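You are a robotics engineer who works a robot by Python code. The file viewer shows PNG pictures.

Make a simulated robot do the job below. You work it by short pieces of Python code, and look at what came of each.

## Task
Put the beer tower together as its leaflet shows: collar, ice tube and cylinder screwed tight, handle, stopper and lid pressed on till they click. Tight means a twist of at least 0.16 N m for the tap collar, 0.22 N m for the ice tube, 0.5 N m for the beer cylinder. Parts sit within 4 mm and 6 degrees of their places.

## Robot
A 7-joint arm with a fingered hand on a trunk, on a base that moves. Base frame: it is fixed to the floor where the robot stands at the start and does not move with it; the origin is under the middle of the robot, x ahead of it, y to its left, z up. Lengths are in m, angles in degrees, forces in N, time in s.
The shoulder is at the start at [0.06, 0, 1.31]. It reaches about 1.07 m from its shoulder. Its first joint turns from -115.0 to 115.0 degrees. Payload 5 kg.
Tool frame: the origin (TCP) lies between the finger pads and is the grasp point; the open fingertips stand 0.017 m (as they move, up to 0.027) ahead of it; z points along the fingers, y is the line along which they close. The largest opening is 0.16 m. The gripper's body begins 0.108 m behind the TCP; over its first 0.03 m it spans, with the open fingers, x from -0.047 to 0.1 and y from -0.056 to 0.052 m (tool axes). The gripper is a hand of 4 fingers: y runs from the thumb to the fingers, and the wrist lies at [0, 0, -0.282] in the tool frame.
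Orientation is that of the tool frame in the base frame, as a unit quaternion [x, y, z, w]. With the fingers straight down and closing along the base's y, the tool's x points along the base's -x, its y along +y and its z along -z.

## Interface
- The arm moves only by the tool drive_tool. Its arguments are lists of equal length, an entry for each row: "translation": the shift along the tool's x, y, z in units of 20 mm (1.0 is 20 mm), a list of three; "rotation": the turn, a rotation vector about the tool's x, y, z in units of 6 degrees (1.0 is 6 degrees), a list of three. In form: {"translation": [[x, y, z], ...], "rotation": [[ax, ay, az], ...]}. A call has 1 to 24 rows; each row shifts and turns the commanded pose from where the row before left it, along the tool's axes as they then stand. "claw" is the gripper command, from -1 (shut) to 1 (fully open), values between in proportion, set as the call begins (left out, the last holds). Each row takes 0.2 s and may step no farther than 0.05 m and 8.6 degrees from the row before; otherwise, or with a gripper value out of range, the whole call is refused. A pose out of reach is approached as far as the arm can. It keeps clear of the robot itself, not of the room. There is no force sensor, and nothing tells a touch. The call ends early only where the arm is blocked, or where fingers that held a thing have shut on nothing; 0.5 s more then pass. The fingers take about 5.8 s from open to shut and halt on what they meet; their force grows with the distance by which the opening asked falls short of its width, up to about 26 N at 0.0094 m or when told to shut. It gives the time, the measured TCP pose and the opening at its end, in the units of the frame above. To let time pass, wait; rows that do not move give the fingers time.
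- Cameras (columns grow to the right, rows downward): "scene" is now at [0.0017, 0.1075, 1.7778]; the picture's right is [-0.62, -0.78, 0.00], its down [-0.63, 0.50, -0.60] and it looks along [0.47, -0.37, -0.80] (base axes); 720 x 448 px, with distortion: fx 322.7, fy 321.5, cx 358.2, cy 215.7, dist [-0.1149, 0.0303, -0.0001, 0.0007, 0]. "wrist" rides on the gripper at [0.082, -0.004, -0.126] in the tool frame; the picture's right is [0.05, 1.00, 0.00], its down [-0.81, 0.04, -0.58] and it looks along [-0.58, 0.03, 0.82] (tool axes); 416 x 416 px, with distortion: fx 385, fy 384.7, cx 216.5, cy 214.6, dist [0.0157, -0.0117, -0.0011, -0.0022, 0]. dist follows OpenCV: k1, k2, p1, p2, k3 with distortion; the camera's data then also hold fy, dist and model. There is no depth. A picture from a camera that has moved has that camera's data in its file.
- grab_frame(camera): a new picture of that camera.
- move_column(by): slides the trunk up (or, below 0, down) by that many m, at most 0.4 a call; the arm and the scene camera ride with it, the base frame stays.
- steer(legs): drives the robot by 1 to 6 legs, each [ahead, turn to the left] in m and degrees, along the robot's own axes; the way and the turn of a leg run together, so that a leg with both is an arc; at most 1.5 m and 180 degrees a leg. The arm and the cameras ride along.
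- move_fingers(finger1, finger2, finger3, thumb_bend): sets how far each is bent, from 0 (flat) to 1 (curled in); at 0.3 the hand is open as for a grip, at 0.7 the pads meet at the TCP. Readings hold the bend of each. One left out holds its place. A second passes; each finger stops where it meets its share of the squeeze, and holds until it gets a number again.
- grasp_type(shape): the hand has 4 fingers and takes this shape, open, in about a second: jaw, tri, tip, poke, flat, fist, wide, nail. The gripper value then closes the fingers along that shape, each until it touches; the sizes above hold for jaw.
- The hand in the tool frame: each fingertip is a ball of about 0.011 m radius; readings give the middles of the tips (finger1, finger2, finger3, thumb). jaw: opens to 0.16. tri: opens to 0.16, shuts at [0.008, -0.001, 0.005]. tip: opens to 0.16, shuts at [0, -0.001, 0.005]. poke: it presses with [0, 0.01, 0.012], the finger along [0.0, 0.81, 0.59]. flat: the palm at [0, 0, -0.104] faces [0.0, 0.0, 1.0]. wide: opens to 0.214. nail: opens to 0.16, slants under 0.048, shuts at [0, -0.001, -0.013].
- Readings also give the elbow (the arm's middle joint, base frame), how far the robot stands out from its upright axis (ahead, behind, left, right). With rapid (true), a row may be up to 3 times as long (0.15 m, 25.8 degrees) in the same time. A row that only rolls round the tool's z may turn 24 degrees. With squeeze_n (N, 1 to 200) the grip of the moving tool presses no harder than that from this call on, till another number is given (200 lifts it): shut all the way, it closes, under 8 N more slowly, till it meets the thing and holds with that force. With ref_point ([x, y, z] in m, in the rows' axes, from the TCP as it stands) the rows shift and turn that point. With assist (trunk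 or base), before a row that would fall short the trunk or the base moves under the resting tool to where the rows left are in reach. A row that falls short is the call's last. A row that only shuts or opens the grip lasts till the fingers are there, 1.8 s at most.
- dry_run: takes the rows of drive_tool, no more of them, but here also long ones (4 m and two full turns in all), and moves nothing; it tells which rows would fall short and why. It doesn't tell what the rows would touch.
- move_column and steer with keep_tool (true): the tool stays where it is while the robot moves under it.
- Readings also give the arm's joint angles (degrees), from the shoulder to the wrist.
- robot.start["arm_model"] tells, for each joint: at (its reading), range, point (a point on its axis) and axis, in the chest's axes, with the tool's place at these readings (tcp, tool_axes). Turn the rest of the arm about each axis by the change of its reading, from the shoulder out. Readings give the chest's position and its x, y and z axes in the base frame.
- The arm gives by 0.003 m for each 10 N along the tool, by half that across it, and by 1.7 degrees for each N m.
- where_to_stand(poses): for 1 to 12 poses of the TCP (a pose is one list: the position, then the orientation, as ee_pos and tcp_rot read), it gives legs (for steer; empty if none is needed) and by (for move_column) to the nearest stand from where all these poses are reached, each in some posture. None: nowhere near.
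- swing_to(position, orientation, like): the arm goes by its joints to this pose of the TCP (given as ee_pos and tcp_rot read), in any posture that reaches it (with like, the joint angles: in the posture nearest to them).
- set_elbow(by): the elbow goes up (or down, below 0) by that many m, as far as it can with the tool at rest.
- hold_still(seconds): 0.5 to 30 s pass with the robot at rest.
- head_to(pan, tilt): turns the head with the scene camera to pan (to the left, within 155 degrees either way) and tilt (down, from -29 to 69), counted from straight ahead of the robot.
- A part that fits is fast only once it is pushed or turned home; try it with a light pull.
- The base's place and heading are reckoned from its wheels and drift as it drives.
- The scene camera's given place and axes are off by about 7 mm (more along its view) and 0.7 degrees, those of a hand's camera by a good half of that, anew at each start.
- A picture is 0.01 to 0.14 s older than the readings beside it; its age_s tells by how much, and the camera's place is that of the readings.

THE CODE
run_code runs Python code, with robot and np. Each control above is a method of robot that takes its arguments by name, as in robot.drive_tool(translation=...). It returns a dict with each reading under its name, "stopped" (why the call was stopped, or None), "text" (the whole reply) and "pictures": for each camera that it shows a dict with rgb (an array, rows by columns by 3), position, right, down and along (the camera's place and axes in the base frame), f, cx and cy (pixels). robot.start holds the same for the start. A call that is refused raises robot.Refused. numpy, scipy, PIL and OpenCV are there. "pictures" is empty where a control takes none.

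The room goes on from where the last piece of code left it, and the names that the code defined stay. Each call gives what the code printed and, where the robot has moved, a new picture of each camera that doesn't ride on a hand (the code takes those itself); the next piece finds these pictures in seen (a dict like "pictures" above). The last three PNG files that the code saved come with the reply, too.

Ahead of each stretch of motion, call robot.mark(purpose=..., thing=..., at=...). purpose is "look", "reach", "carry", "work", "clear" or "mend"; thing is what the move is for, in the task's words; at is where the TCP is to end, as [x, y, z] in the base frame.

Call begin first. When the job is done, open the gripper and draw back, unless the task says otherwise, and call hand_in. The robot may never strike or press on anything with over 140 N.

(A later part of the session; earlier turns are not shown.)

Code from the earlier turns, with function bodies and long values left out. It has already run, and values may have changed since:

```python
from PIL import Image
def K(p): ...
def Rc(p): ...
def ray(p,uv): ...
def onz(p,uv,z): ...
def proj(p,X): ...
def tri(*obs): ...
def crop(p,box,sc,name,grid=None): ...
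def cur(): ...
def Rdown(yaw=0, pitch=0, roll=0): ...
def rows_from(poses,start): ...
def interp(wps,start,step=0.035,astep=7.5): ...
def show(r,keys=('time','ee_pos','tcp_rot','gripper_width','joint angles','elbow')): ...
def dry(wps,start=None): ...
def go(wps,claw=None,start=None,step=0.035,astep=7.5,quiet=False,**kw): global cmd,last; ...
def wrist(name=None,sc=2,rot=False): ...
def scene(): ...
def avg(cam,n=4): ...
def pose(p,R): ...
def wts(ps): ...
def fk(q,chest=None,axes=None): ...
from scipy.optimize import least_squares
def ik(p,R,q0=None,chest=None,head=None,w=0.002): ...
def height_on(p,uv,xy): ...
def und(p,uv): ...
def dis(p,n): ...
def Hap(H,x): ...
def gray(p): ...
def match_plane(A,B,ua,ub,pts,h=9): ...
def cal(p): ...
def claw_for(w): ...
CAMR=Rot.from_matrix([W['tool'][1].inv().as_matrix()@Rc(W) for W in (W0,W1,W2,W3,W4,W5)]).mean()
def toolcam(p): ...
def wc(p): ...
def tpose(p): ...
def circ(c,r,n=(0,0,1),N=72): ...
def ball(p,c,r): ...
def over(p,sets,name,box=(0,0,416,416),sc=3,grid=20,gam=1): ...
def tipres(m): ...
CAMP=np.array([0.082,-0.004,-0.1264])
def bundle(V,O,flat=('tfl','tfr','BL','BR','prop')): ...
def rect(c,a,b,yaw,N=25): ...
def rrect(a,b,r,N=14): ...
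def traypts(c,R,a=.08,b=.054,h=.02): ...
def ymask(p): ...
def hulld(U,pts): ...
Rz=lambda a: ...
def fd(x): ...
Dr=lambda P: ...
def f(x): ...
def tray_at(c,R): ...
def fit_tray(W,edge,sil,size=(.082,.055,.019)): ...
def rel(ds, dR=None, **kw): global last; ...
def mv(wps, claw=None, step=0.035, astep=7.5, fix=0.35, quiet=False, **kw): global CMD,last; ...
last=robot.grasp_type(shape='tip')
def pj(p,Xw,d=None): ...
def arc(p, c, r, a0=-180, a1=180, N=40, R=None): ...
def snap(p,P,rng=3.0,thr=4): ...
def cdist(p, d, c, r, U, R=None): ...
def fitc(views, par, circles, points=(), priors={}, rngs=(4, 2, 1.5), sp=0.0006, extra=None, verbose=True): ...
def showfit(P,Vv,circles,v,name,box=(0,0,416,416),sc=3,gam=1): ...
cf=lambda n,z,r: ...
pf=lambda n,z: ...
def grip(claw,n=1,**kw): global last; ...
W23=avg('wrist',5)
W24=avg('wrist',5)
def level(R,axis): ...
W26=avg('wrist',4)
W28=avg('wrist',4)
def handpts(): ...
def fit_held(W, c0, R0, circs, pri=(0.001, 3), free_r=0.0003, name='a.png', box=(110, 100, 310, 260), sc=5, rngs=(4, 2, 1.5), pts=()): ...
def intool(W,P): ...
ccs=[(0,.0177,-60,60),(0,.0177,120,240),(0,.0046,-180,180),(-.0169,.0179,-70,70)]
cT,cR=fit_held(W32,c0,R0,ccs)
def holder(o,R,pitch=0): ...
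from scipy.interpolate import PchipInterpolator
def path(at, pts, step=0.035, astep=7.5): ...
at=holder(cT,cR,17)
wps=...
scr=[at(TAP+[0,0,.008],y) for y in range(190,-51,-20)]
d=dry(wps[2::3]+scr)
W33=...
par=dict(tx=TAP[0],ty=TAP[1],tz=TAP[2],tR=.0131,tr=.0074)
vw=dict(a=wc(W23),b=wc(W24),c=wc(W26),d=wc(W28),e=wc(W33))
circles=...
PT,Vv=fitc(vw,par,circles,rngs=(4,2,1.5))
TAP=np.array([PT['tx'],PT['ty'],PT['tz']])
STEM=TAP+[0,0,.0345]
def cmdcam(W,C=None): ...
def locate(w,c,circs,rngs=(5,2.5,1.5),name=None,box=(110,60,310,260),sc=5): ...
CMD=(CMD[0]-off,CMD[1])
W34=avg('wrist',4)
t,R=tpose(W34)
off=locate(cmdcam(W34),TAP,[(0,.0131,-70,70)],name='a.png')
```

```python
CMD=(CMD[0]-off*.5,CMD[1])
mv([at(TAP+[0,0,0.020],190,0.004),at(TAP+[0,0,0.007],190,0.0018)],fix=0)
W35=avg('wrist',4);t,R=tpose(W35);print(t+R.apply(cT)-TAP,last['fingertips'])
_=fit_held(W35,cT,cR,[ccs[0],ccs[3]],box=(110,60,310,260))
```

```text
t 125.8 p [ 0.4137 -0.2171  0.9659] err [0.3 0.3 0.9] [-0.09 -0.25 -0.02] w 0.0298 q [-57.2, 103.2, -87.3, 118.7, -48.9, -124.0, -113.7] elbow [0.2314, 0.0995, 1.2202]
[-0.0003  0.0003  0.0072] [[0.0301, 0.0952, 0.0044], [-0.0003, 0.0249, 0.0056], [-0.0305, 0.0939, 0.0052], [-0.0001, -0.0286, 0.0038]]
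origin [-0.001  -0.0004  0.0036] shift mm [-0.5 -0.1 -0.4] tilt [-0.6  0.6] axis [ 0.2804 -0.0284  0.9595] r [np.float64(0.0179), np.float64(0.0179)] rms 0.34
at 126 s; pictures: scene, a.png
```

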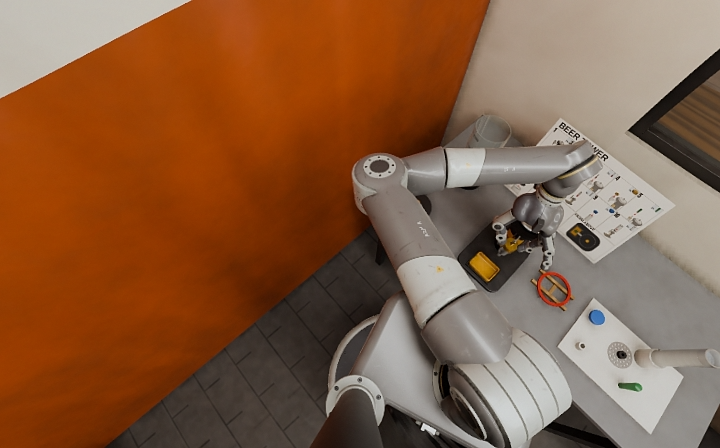

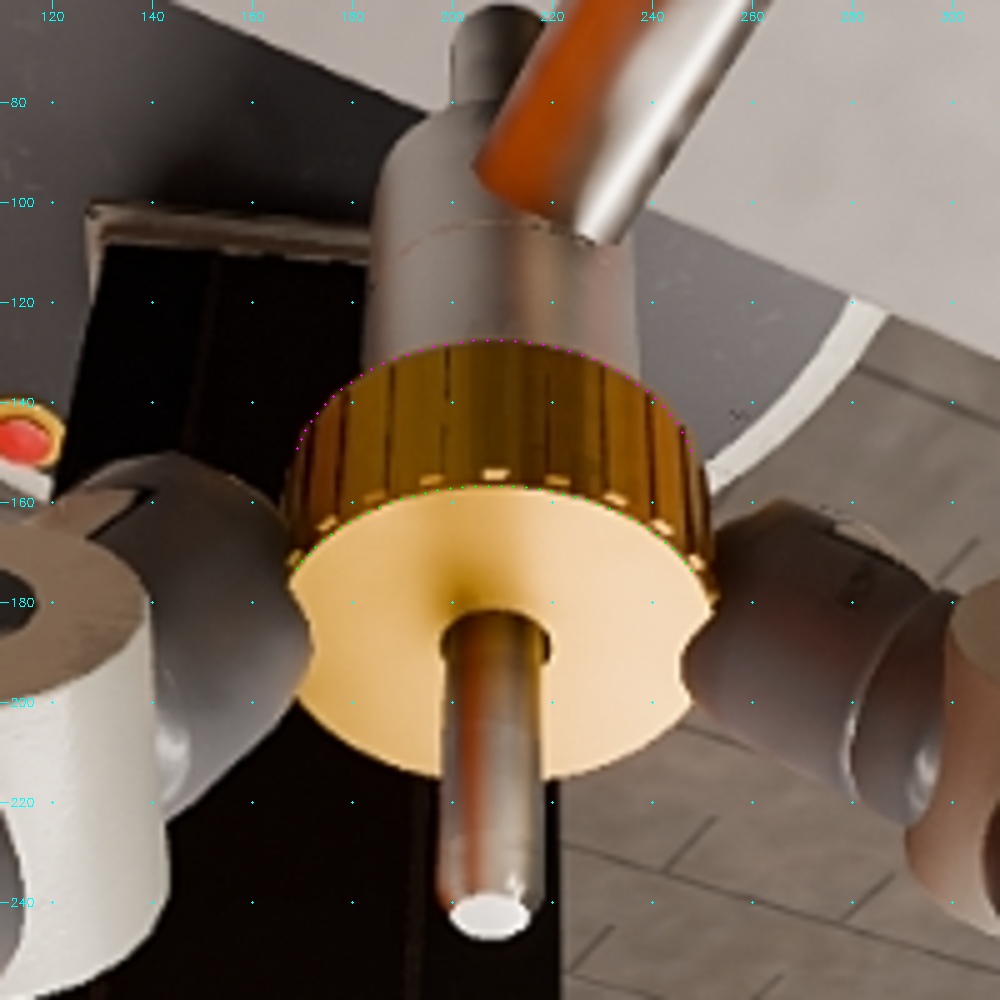

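```python
robot.mark(purpose='work',thing='tap collar',at=at(TAP+[0,0,.005],-50)[0].tolist())
def turn(at,P,y0,y1,dz,da=7.5):
    n=int(np.ceil(abs(y1-y0)/da));return [at(np.array(P)+[0,0,dz*i/n],y0+(y1-y0)*i/n) for i in range(1,n+1)]
mv(turn(at,TAP+[0,0,.007],190,25,-0.0016),astep=8.5,fix=0)
W36=avg('wrist',4);t,R=tpose(W36);print(t+R.apply(cT)-TAP,last['fingertips'])
_=fit_held(W36,cT,cR,[ccs[0],ccs[3]],box=(110,60,310,260))
```

```text
t 130.4 p [ 0.4099 -0.2186  0.9652] err [-0.3 -0.9  1.8] [ 0.25 -0.4   0.47] w 0.0304 q [-52.9, 71.3, -68.8, 143.1, -44.5, -82.0, -0.6] elbow [0.2492, 0.0828, 1.419]
[-0.0003 -0.0005  0.0072] [[0.0301, 0.0952, 0.0044], [-0.0003, 0.0249, 0.0056], [-0.0305, 0.0939, 0.0052], [-0.0001, -0.0286, 0.0038]]
origin [-0.0018 -0.0002  0.0032] shift mm [-1.4  0.2 -0.9] tilt [-0.1 -0.1] axis [ 0.2775 -0.0132  0.9606] r [np.float64(0.0179), np.float64(0.018)] rms 0.64
at 130 s; pictures: scene, a.png
```

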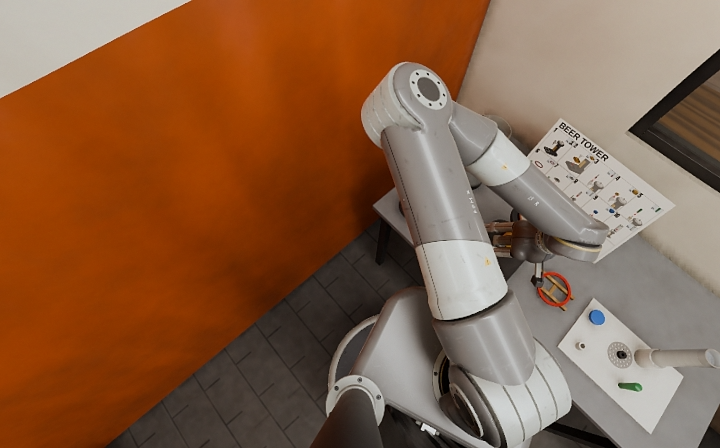

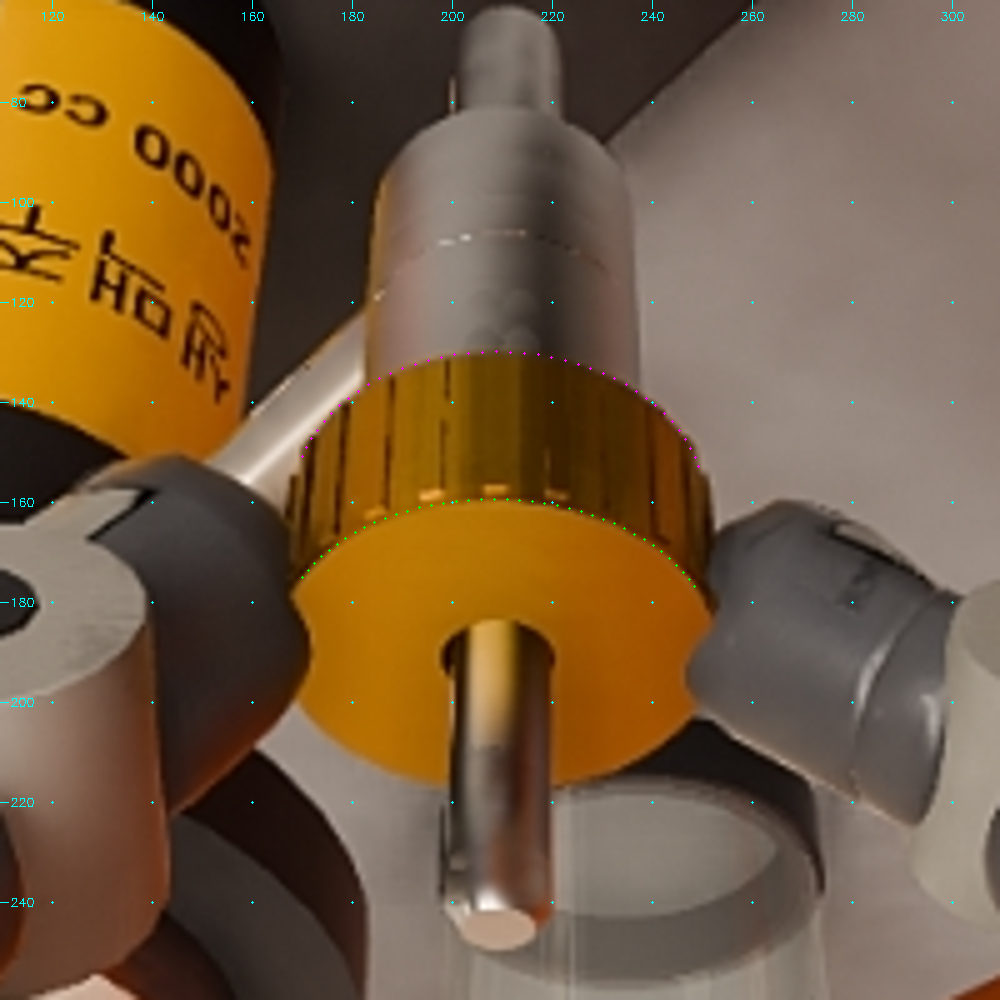

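```python
mv(turn(at,TAP+[0,0,.0054],25,-48,-0.0003),astep=8.5,fix=0)
W37=avg('wrist',4);t,R=tpose(W37);print(t+R.apply(cT)-TAP,last['fingertips'],np.degrees((R*CMD[1].inv()).as_rotvec()))
_=fit_held(W37,cT,cR,[ccs[0],ccs[3]],box=(110,60,310,260),rngs=(6,3,1.5))
```

```text
t 132.8 p [ 0.4109 -0.218   0.9643] err [-0.1 -2.   1.2] [-0.09 -0.25  0.08] w 0.0302 q [-63.6, 60.4, -62.7, 140.5, -70.7, -40.9, 78.5] elbow [0.1796, 0.0936, 1.4833]
[ 0.0001 -0.0012  0.0063] [[0.0301, 0.0952, 0.0044], [-0.0003, 0.0249, 0.0056], [-0.0305, 0.0939, 0.0052], [-0.0003, -0.0268, 0.0044]] [-0.0885 -0.2618  0.0613]
origin [-0.0017  0.0005  0.0036] shift mm [-1.2  0.8 -0.5] tilt [0.2 1.2] axis [ 0.2973 -0.0234  0.9545] r [np.float64(0.0179), np.float64(0.0178)] rms 0.45
at 133 s; pictures: scene, a.png
```

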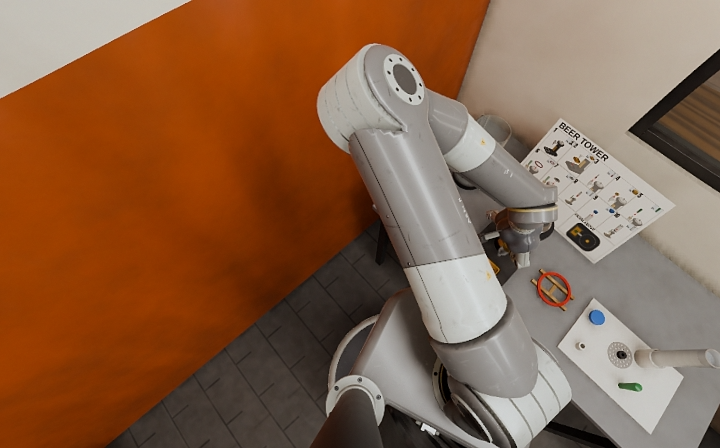

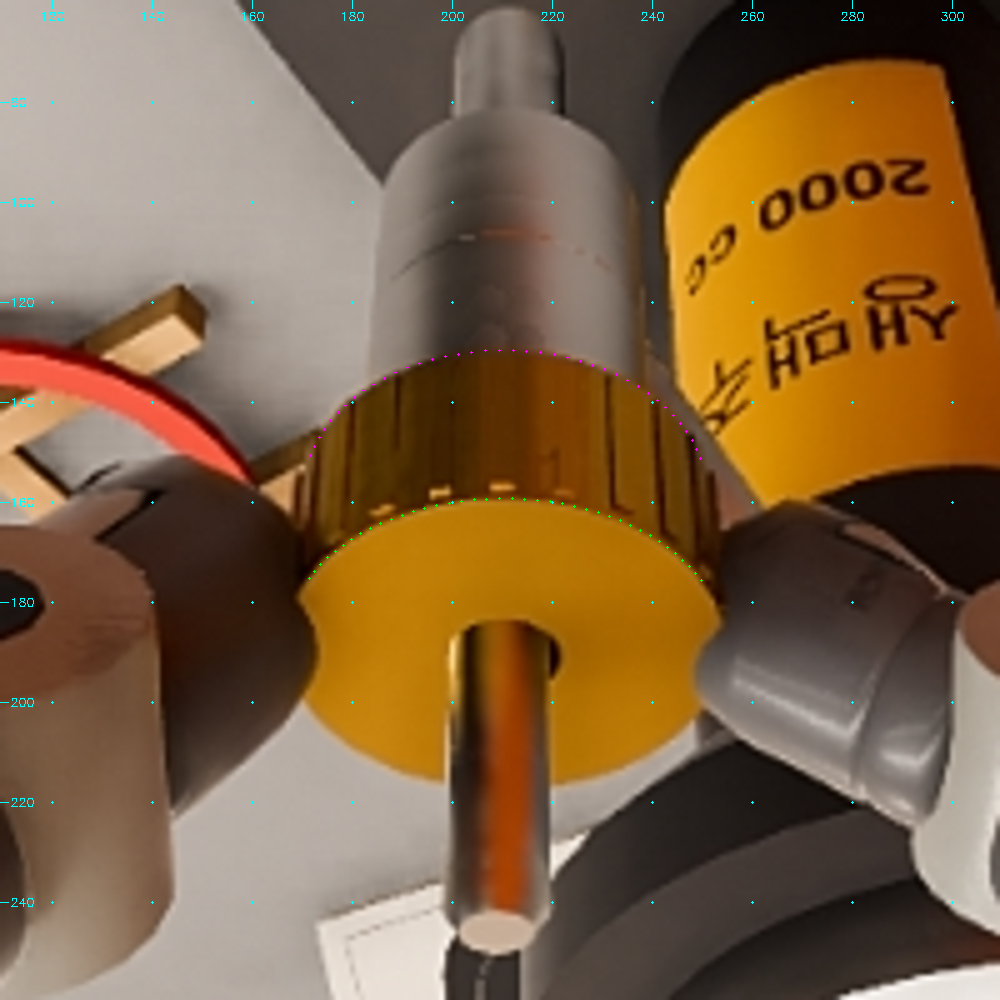

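```python
def rollto(yaw,dz=0,da=22,**kw):
    # pure rolls about the tool's z (tool upright)
    global CMD,last
    y0=YAWC[0];n=int(np.ceil(abs(yaw-y0)/da));a=(y0-yaw)/n
    for i in range(0,n,24):
        m=min(24,n-i);last=robot.drive_tool(translation=[[0,0,-dz/n/0.02]]*m,rotation=[[0,0,a/6]]*m,**kw)
        if last['stopped']:print('STOPPED',last['text']);CMD=cur();raise RuntimeError('stopped')
    CMD=(CMD[0]+CMD[1].apply([0,0,-dz]),CMD[1]*Rz(y0-yaw));YAWC[0]=yaw;p,R=cur()
    print('t',last['time'],'yaw',yaw,'p',p,'err',((p-CMD[0])*1000).round(1),np.degrees((R*CMD[1].inv()).as_rotvec()).round(2),'w',last['gripper_width'],'q',last['joint angles'])
grip(claw_for(0.048))
mv([(np.r_[TAP[:2],0.972],Rdown(-40,0))],astep=6.5)
YAWC=[-40];rollto(190)
mv([(np.r_[TAP[:2],0.9605],Rdown(190,0),0.004)],claw=claw_for(0.042))
W38=avg('wrist',4)
off=locate(cmdcam(W38),TAP+[0,0,.008],[(0,.0178,-60,60),(-.0169,.0179,-70,70)],name='a.png')
```

```text
t 134.3 None w 0.0479 [[0.0302, 0.1204, -0.0105], [0.0, 0.0342, 0.0069], [-0.0296, 0.1229, -0.0143], [-0.0001, -0.0353, 0.0035]] [0.4107, -0.2171, 0.963]
t 135.4 p [ 0.4111 -0.2179  0.9718] err [-0.7 -0.5 -0.2] [ 0.03 -0.25  0.12] w 0.0479 q [-50.0, 57.4, -62.9, 132.7, -84.5, -57.8, 80.3] elbow [0.2487, 0.0401, 1.5008]
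t 138.1 yaw 190 p [ 0.4113 -0.2179  0.9716] err [-0.3 -0.3 -0.3] [-0.02  0.17  0.07] w 0.0479 q [-56.0, 70.9, -71.7, 132.5, -71.5, -75.4, -145.7]
t 139.1 p [ 0.4099 -0.2176  0.9598] err [-1.9 -0.2 -0.7] [-0.02  0.23  0.1 ] w 0.0424 q [-55.3, 71.7, -70.0, 132.3, -70.1, -74.5, -146.7] elbow [0.24, 0.0868, 1.4176]
seen at [ 0.4127 -0.2165] off mm [0.88 0.88] rms 0.37 52
at 139 s; pictures: scene, a.png
```

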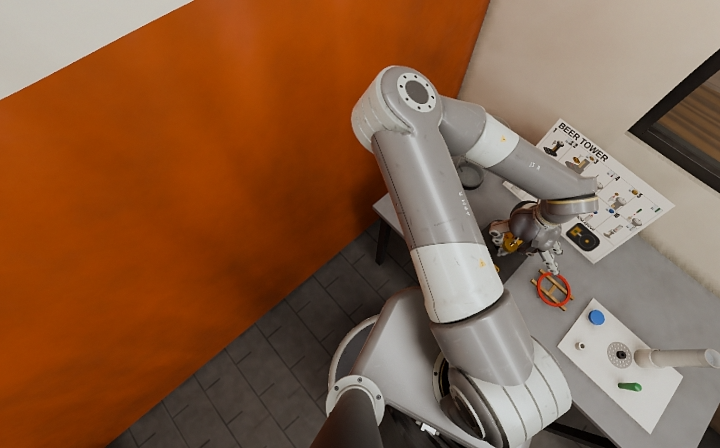

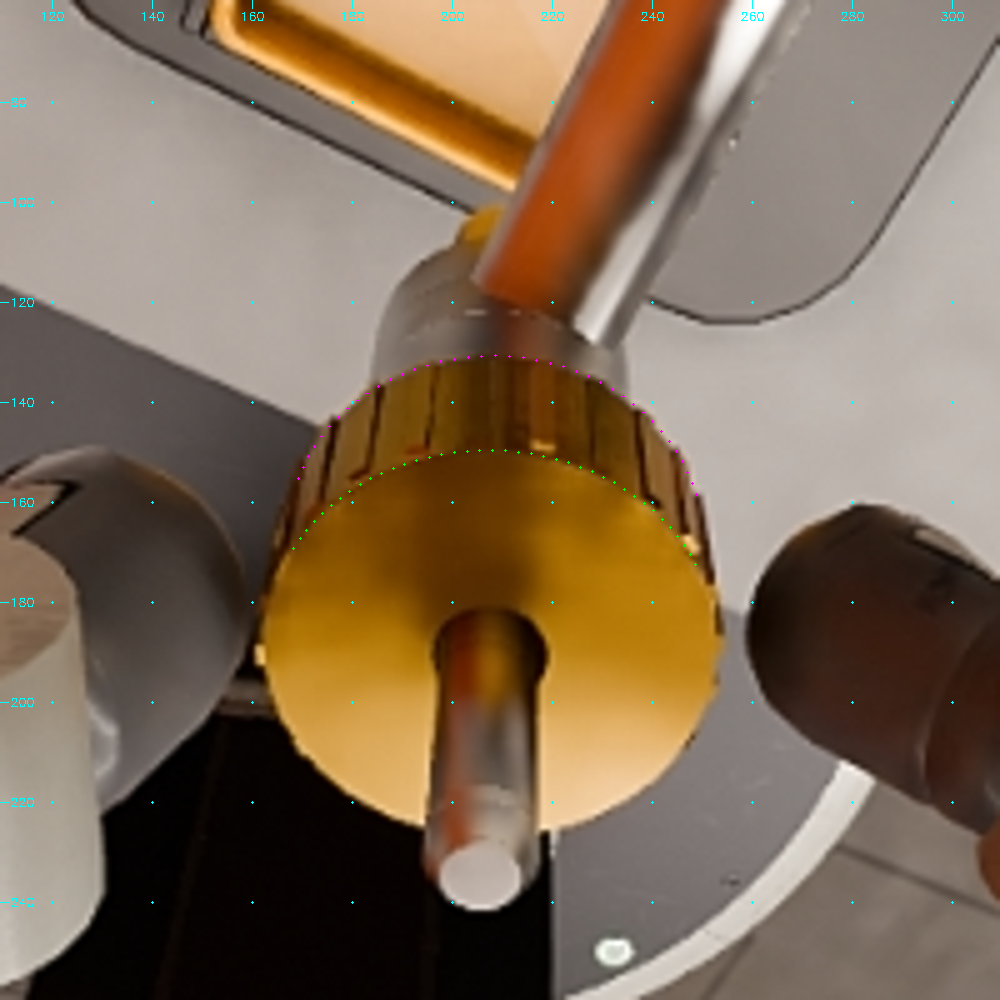

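```python
CMD=(CMD[0]-off*.7,CMD[1])
mv([(np.r_[TAP[:2],0.9605],Rdown(190,0))],claw=-1,squeeze_n=14,fix=0);grip(-1)
ims=[avg('wrist',3)]
rollto(110,-0.0007,da=12);ims.append(avg('wrist',3));print(last['fingertips'])
def strip(ims,name,box=(150,115,270,250),sc=4):
    Image.fromarray(np.concatenate([np.array(Image.fromarray(p['rgb']).crop(box).resize(((box[2]-box[0])*sc,(box[3]-box[1])*sc),Image.BICUBIC)) for p in ims],1)).save(name)
strip(ims,'a.png',sc=5)
```

```text
t 139.8 p [ 0.4113 -0.2182  0.9596] err [-0.5 -0.8 -0.9] [-0.01  0.11  0.1 ] w 0.031 q [-55.3, 71.7, -70.0, 131.9, -70.3, -74.5, -146.4] elbow [0.238, 0.0896, 1.4204]
t 140.5 None w 0.0309 [[0.0303, 0.1106, -0.0038], [0.0, 0.0249, 0.0057], [-0.0299, 0.113, -0.0056], [0.0001, -0.0286, 0.0047]] [0.4131, -0.2184, 0.9598]
t 142.4 yaw 110 p [ 0.4128 -0.2186  0.9594] err [ 1.  -1.2 -0.4] [-0.23 -0.12  0.11] w 0.0304 q [-52.3, 64.5, -65.6, 132.1, -77.1, -65.1, -69.1]
[[0.0303, 0.0943, 0.0035], [0.0, 0.0249, 0.0057], [-0.0299, 0.0957, 0.0037], [0.0, -0.0265, 0.0037]]
at 142 s; pictures: scene, a.png
```

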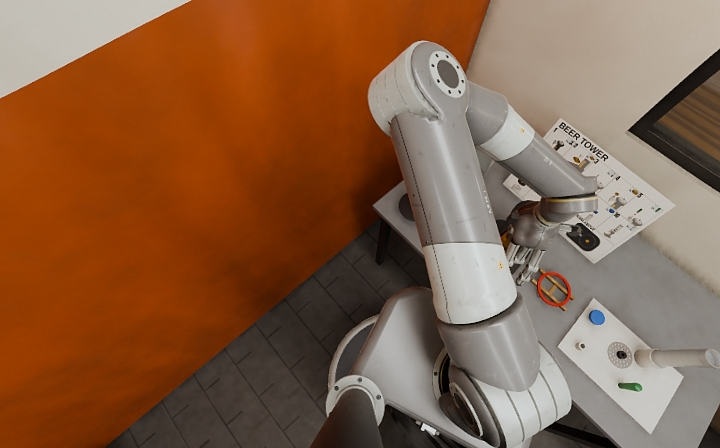

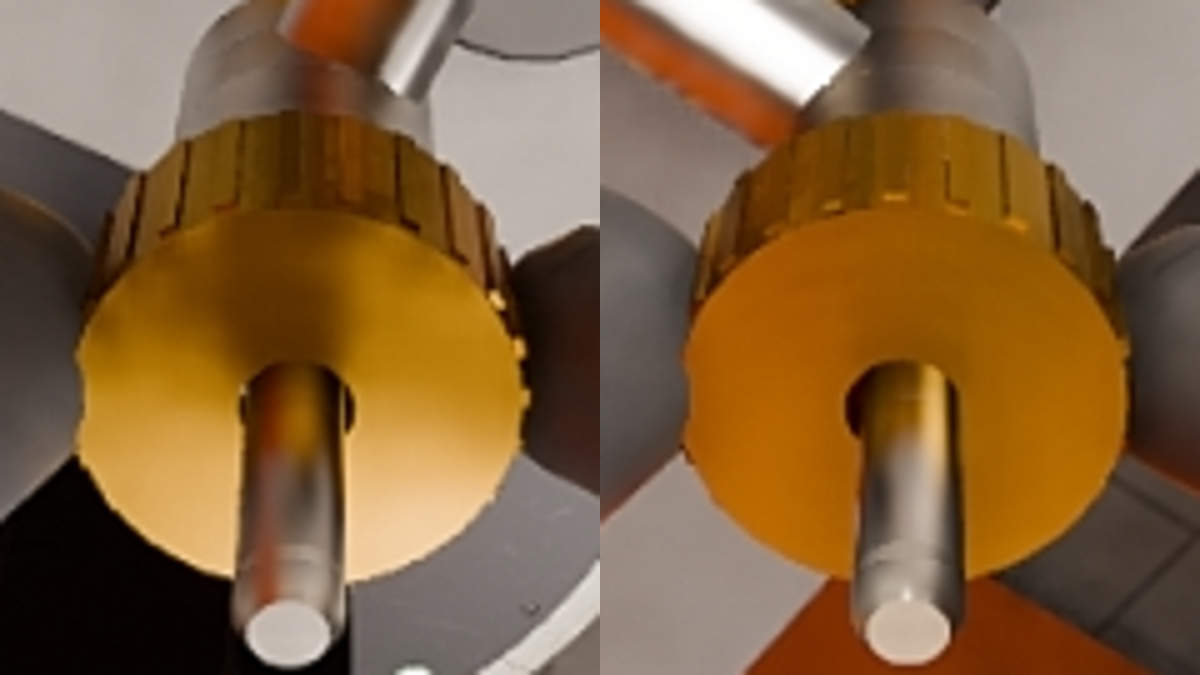

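```python
rollto(28,-0.0007,da=12);ims.append(avg('wrist',3));print(last['fingertips'])
strip(ims[-2:],'a.png',box=(150,90,270,250),sc=5)
```

```text
t 144.3 yaw 28 p [ 0.4133 -0.2174  0.9589] err [ 1.5 -0.  -0.2] [ 0.11  0.03 -0.23] w 0.0304 q [-49.6, 60.0, -62.1, 132.1, -81.6, -59.1, 12.0]
[[0.0303, 0.0943, 0.0035], [0.0, 0.0249, 0.0057], [-0.0299, 0.0957, 0.0037], [0.0, -0.0265, 0.0037]]
at 144 s; pictures: scene, a.png
```

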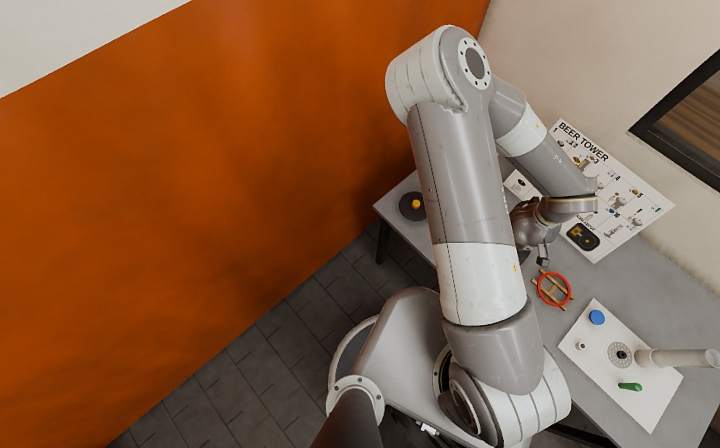

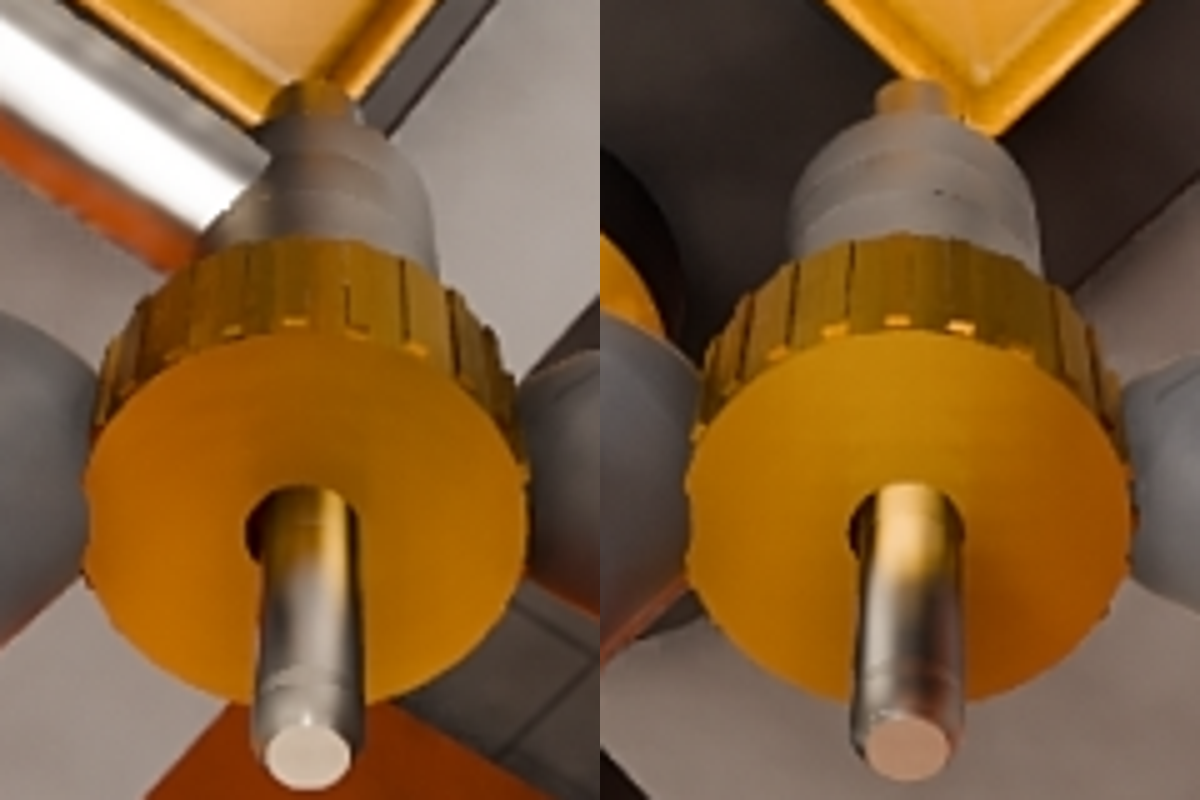

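```python
rollto(-40,-0.0006,da=12);ims.append(avg('wrist',3));print(last['fingertips'])
strip(ims[-2:],'a.png',box=(150,90,270,250),sc=5)
```

```text
t 145.8 yaw -40 p [ 0.4106 -0.2158  0.9585] err [-1.2  1.6  0. ] [-0.    0.   -0.13] w 0.0304 q [-47.8, 57.2, -59.6, 132.1, -84.5, -55.1, 79.2]
[[0.0303, 0.0943, 0.0035], [0.0, 0.0249, 0.0057], [-0.0299, 0.0957, 0.0037], [0.0, -0.0265, 0.0037]]
at 146 s; pictures: scene, a.png
```

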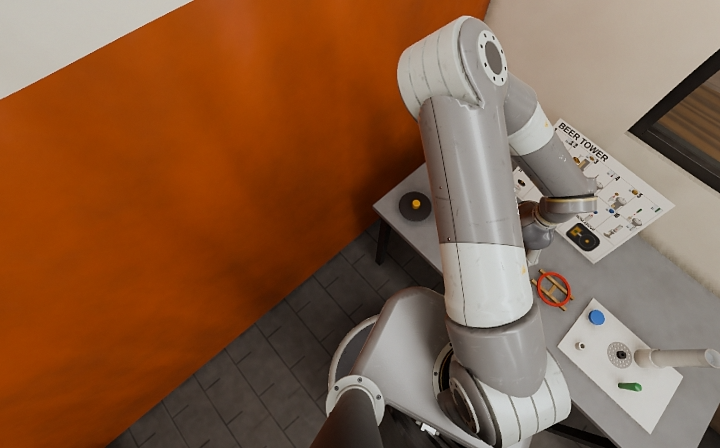

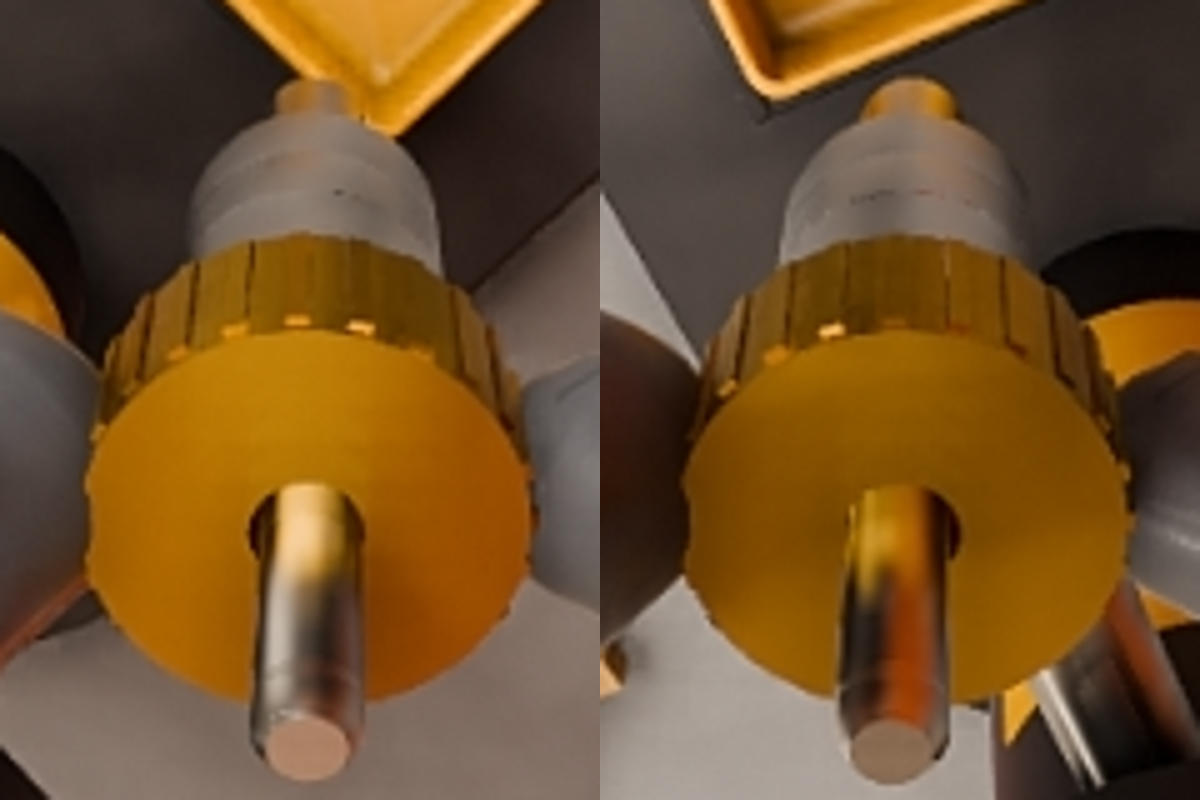

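```python
mv([(CMD[0]+[0,0,0.004],CMD[1],0.002)],fix=0)
ims.append(avg('wrist',3));print(last['fingertips'],tpose(ims[-1])[0]-tpose(ims[-2])[0])
strip(ims[-2:],'a.png',box=(150,90,270,250),sc=5)
for W in [W35,W36,W37,W38]+ims:
    t,R=tpose(W);w=wc(W);z0=TAP[2]+.008
    o=locate(w,np.r_[TAP[:2],z0],[(0,.0178,-60,60),(-.0169,.0179,-70,70)])
    print('   z',height_on(w,pj(w,np.r_[TAP[:2],z0]+o)[0],TAP[:2])[0]-TAP[2])
```

```text
t 146.5 p [ 0.4116 -0.2162  0.9599] err [-0.2  1.2 -2.6] [-0.    0.    0.12] w 0.0301 q [-47.8, 57.0, -59.8, 132.2, -84.7, -55.2, 79.0] elbow [0.2538, 0.0323, 1.5042]
[[0.0303, 0.0943, 0.0035], [0.0, 0.0249, 0.0057], [-0.0299, 0.0957, 0.0037], [0.0, -0.0265, 0.0037]] [-0.0002 -0.0003  0.0019]
seen at [ 0.4114 -0.217 ] off mm [-0.43  0.34] rms 0.29 52
   z 0.008320555339205504
seen at [ 0.4125 -0.2171] off mm [0.72 0.24] rms 0.34 52
   z 0.008653258281095089
seen at [ 0.4127 -0.2183] off mm [ 0.93 -0.92] rms 0.24 52
   z 0.009149722270762717
seen at [ 0.412  -0.2162] off mm [0.2  1.17] rms 0.38 52
   z 0.007353952083594906
seen at [ 0.4126 -0.2176] off mm [ 0.81 -0.23] rms 0.44 52
   z 0.006839390980997062
seen at [ 0.4126 -0.2172] off mm [0.77 0.13] rms 0.38 52
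   z 0.0077628002681955355
seen at [ 0.4131 -0.2173] off mm [1.34 0.09] rms 0.45 52
   z 0.009870568964985504
seen at [ 0.4118 -0.2157] off mm [-0.03  1.66] rms 0.36 52
   z 0.006359209420090606
seen at [ 0.4118 -0.2161] off mm [-0.03  1.23] rms 0.37 51
   z 0.0067637485306808465
at 146 s; pictures: scene, a.png
```

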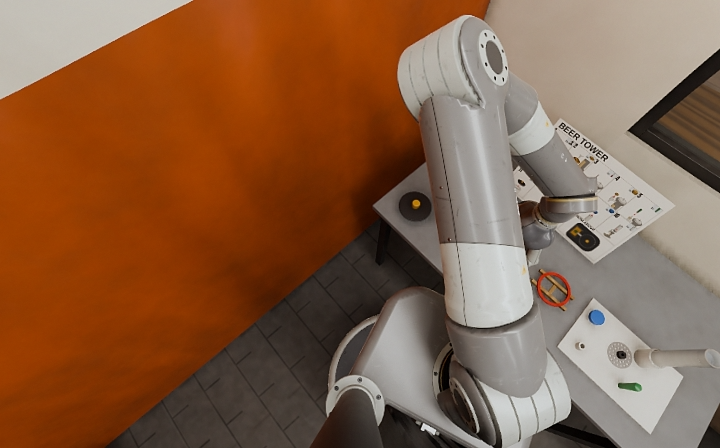

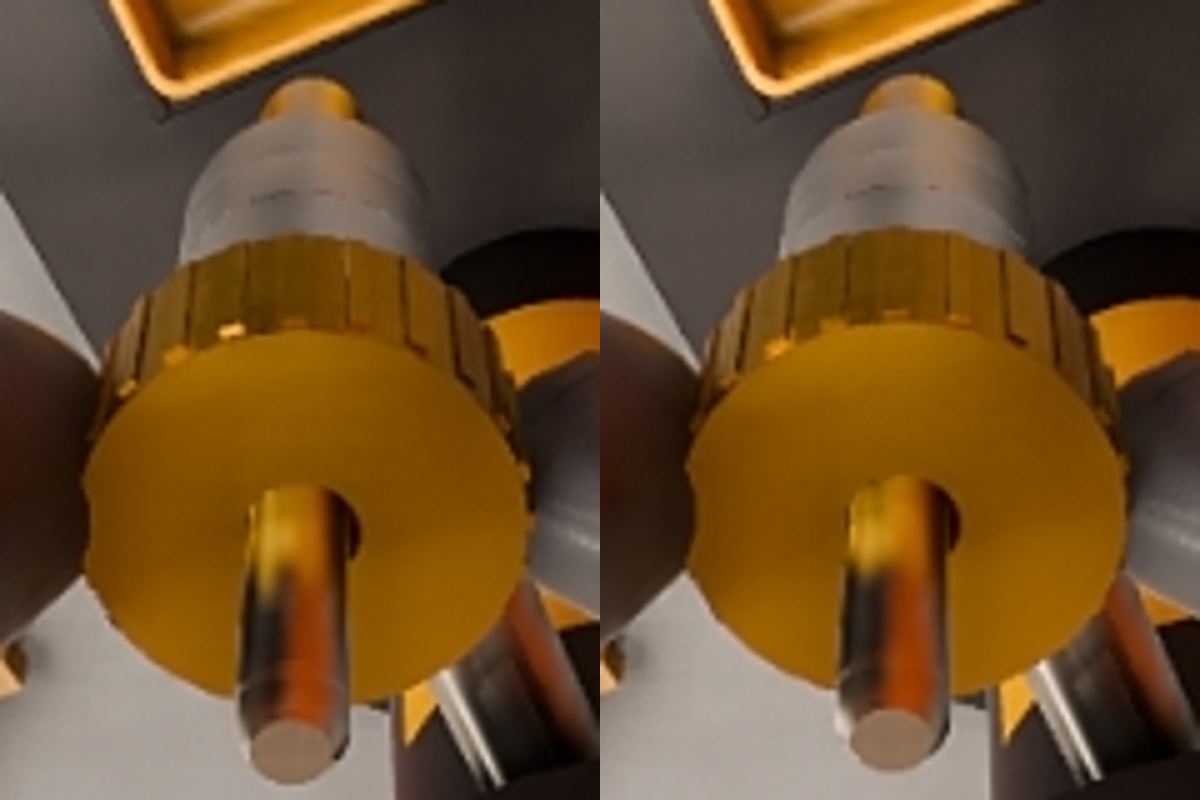

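```python
def twist(): return np.degrees((cur()[1]*CMD[1].inv()).as_rotvec())[2]
grip(claw_for(0.046))
rollto(75,0.005);rollto(192,-0.008,claw=claw_for(0.042))
W38=avg('wrist',3)
off=locate(cmdcam(W38),TAP+[0,0,.0068],[(0,.0178,-60,60),(-.0169,.0179,-70,70)])
CMD=(CMD[0]-off*.6,CMD[1])
mv([(np.r_[TAP[:2],0.9592],Rdown(192,0))],claw=-1,squeeze_n=14,fix=0);grip(-1)
ims=[avg('wrist',3)]
for y in (110,34,-42):
    rollto(y,-0.0003,da=12);ims.append(avg('wrist',3));print(last['fingertips'])
    if twist()>0.45 or abs(last['fingertips'][1][0])>0.0015:break
strip(ims,'a.png',box=(150,90,270,250),sc=3)
```

```text
t 148.0 None w 0.0451 [[0.0305, 0.1232, -0.014], [-0.0001, 0.0335, 0.0065], [-0.0304, 0.1252, -0.0146], [0.0001, -0.0353, 0.0039]] [0.4129, -0.2174, 0.9612]
t 149.8 yaw 75 p [ 0.4131 -0.2187  0.9684] err [ 1.3 -1.3  0.9] [-0.    0.    0.21] w 0.0451 q [-50.9, 60.6, -64.2, 132.2, -81.4, -61.3, -34.4]
t 151.4 yaw 192 p [ 0.4124 -0.2162  0.9587] err [ 0.6  1.2 -0.8] [ 0.13 -0.1   0.4 ] w 0.0415 q [-54.3, 69.5, -68.5, 131.9, -72.1, -71.5, -149.9]
seen at [ 0.4104 -0.2178] off mm [-1.37 -0.43] rms 0.46 51
t 152.9 p [ 0.4114 -0.2179  0.9588] err [-0.4 -0.5 -0.4] [ 0.11  0.01 -0.07] w 0.0327 q [-54.2, 69.5, -68.4, 132.1, -71.9, -71.4, -149.8] elbow [0.2421, 0.0805, 1.4341]
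t 153.4 None w 0.0327 [[0.0305, 0.098, 0.0032], [-0.0002, 0.0244, 0.0058], [-0.0295, 0.1082, -0.001], [-0.0003, -0.0276, 0.0036]] [0.4114, -0.2179, 0.9588]
t 155.2 yaw 110 p [ 0.4111 -0.2175  0.9572] err [-0.7 -0.1 -1.7] [-0.07 -0.09  0.11] w 0.0326 q [-51.5, 62.9, -64.3, 132.3, -78.4, -62.8, -69.8]
[[0.0298, 0.0939, 0.0046], [-0.0002, 0.0244, 0.0058], [-0.0295, 0.1082, -0.001], [-0.0003, -0.0276, 0.0036]]
t 157.0 yaw 34 p [ 0.4113 -0.2173  0.9567] err [-0.5  0.1 -1.9] [ 0.    0.   -0.17] w 0.0326 q [-49.0, 58.9, -61.0, 132.2, -82.6, -57.4, 5.4]
[[0.0298, 0.0939, 0.0046], [-0.0002, 0.0244, 0.0058], [-0.0295, 0.1082, -0.001], [-0.0006, -0.0269, 0.0029]]
t 158.9 yaw -42 p [ 0.4115 -0.2177  0.9569] err [-0.3 -0.3 -1.4] [ 0.17 -0.19 -0.31] w 0.032 q [-47.1, 56.3, -58.8, 132.3, -85.1, -53.8, 80.8]
[[0.0298, 0.0939, 0.0046], [0.0, 0.0256, 0.0056], [-0.0295, 0.1082, -0.001], [-0.0006, -0.0269, 0.0029]]
at 159 s; pictures: scene, a.png
```

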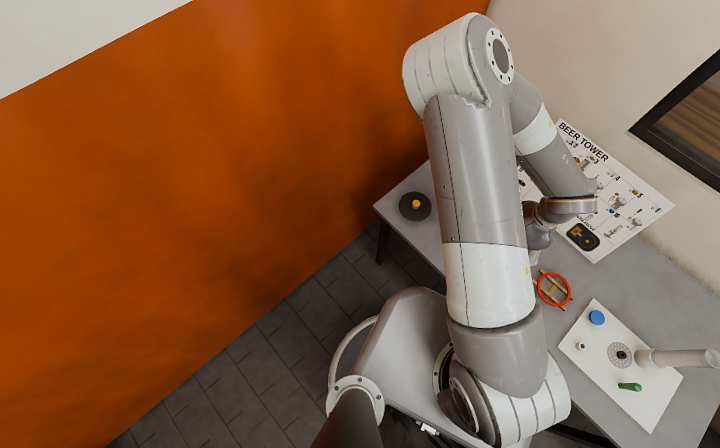

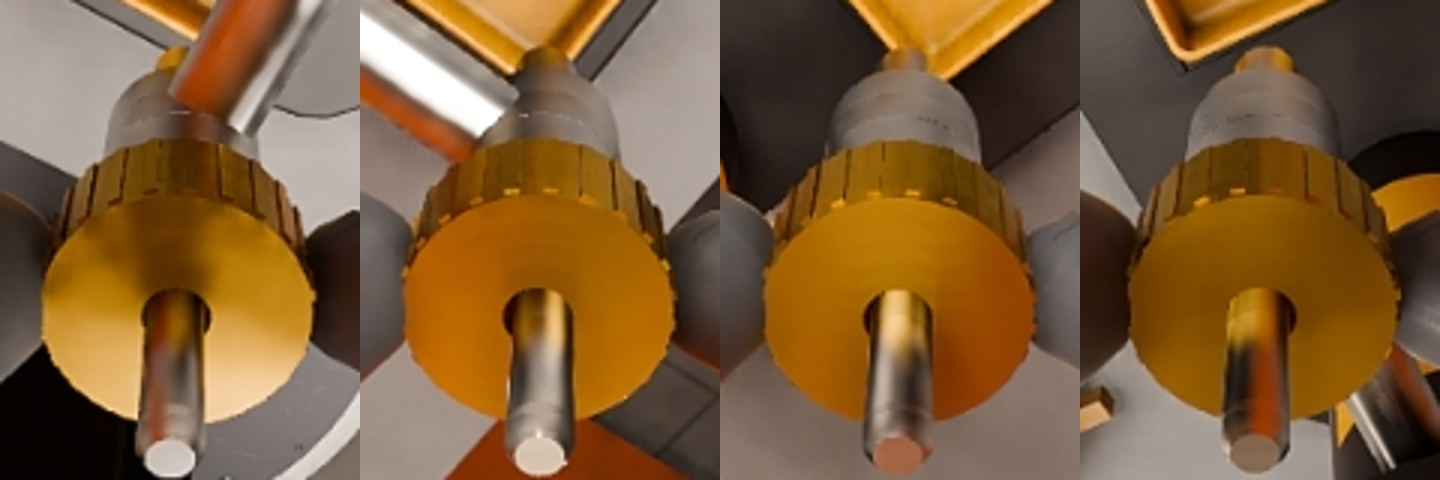

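```python
ims3=ims
grip(claw_for(0.046))
rollto(75,0.006);rollto(192,-0.0062,claw=claw_for(0.042))
W38=avg('wrist',3)
off=locate(cmdcam(W38),TAP+[0,0,.0058],[(0,.0178,-60,60),(-.0169,.0179,-70,70)])
CMD=(CMD[0]-off*.4,CMD[1])
mv([(np.r_[TAP[:2],0.958],Rdown(192,0))],claw=-1,squeeze_n=14,fix=0);grip(-1)
ims=[avg('wrist',3)]
for y in (139,86):
    rollto(y,-0.0002,da=9);ims.append(avg('wrist',3));print(last['fingertips'])
    if twist()>0.4 or abs(last['fingertips'][1][0])>0.0015:break
strip(ims,'a.png',box=(150,90,270,250),sc=4)
```

```text
t 160.4 None w 0.0462 [[0.0292, 0.1234, -0.0146], [0.0001, 0.0329, 0.0063], [-0.0303, 0.1187, -0.0101], [-0.0003, -0.0347, 0.0042]] [0.4119, -0.2176, 0.9591]
t 162.2 yaw 75 p [ 0.4105 -0.2178  0.9667] err [-1.3 -0.4  2.4] [0.09 0.07 0.14] w 0.0462 q [-50.4, 59.8, -63.4, 132.4, -82.1, -60.2, -34.7]
t 163.9 yaw 192 p [ 0.4104 -0.2178  0.959 ] err [-1.4 -0.4  0.9] [-0.11 -0.01  0.29] w 0.0415 q [-54.1, 68.3, -67.9, 132.3, -73.2, -70.0, -150.1]
seen at [ 0.4133 -0.2172] off mm [1.5  0.16] rms 0.45 51
t 165.2 p [ 0.4118 -0.2166  0.9609] err [0.  0.8 2.9] [-0.11 -0.01 -0.07] w 0.0323 q [-54.0, 68.3, -67.8, 132.1, -73.3, -69.9, -149.8] elbow [0.2416, 0.0791, 1.4383]
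t 165.9 None w 0.0316 [[0.0298, 0.1015, 0.0023], [-0.0002, 0.0257, 0.0064], [-0.03, 0.1016, 0.0011], [-0.0001, -0.028, 0.005]] [0.4119, -0.2166, 0.961]
t 167.5 yaw 139 p [ 0.412  -0.2166  0.9606] err [0.2 0.8 2.8] [ 0.   -0.   -0.22] w 0.0312 q [-51.9, 64.1, -65.1, 132.1, -77.4, -64.5, -98.0]
[[0.0302, 0.1004, 0.0028], [0.0003, 0.0246, 0.006], [-0.0293, 0.0953, 0.0037], [-0.0001, -0.028, 0.005]]
t 169.0 yaw 86 p [ 0.4121 -0.2168  0.9605] err [0.3 0.6 2.9] [-0.16  0.01 -0.21] w 0.031 q [-50.1, 60.8, -62.6, 132.0, -80.8, -60.0, -45.9]
[[0.0302, 0.1004, 0.0028], [-0.0001, 0.0256, 0.007], [-0.0298, 0.095, 0.005], [0.0007, -0.027, 0.0045]]
at 169 s; pictures: scene, a.png
```

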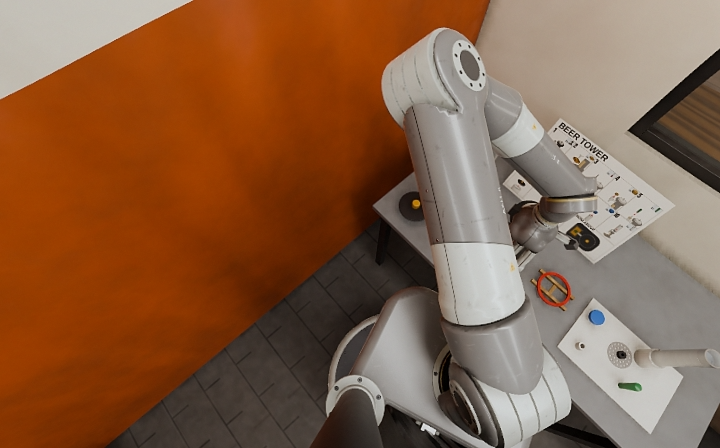

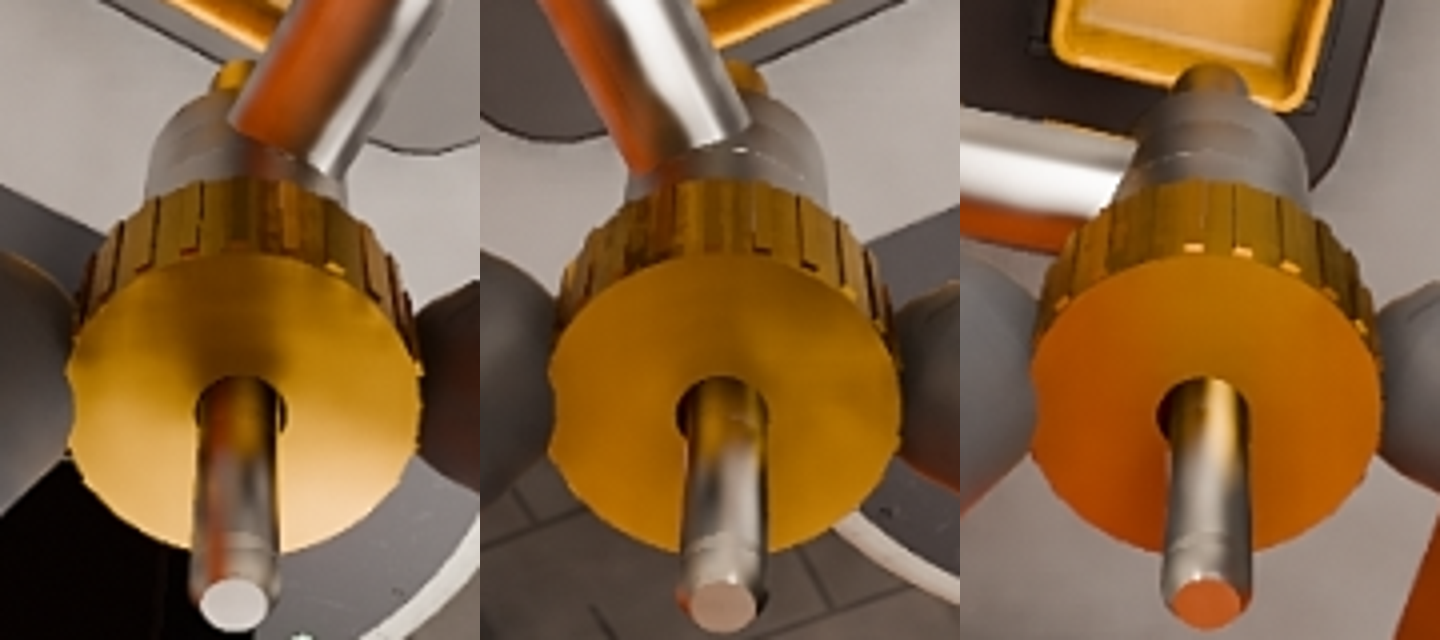

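```python
for y in (19,-42):
    rollto(y,-0.0001,da=10);ims.append(avg('wrist',3));print(last['fingertips'])
    if twist()>0.4 or abs(last['fingertips'][1][0])>0.0015:break
strip(ims[-2:]+[ims3[-1]],'a.png',box=(150,90,270,250),sc=4)
```

```text
t 170.7 yaw 19 p [ 0.4112 -0.2172  0.9581] err [-0.6  0.2  0.6] [-0.02  0.11 -0.24] w 0.031 q [-48.4, 58.1, -60.5, 132.0, -83.7, -56.5, 20.5]
[[0.0302, 0.1004, 0.0028], [-0.0001, 0.0256, 0.007], [-0.0298, 0.095, 0.005], [0.0007, -0.027, 0.0045]]
t 172.4 yaw -42 p [ 0.4108 -0.217   0.9579] err [-1.   0.4  0.5] [-0.04 -0.11  0.06] w 0.031 q [-47.1, 56.0, -58.8, 132.2, -85.8, -53.6, 81.0]
[[0.0302, 0.1004, 0.0028], [-0.0001, 0.0256, 0.007], [-0.0298, 0.095, 0.005], [0.0007, -0.027, 0.0045]]
at 172 s; pictures: scene, a.png
```

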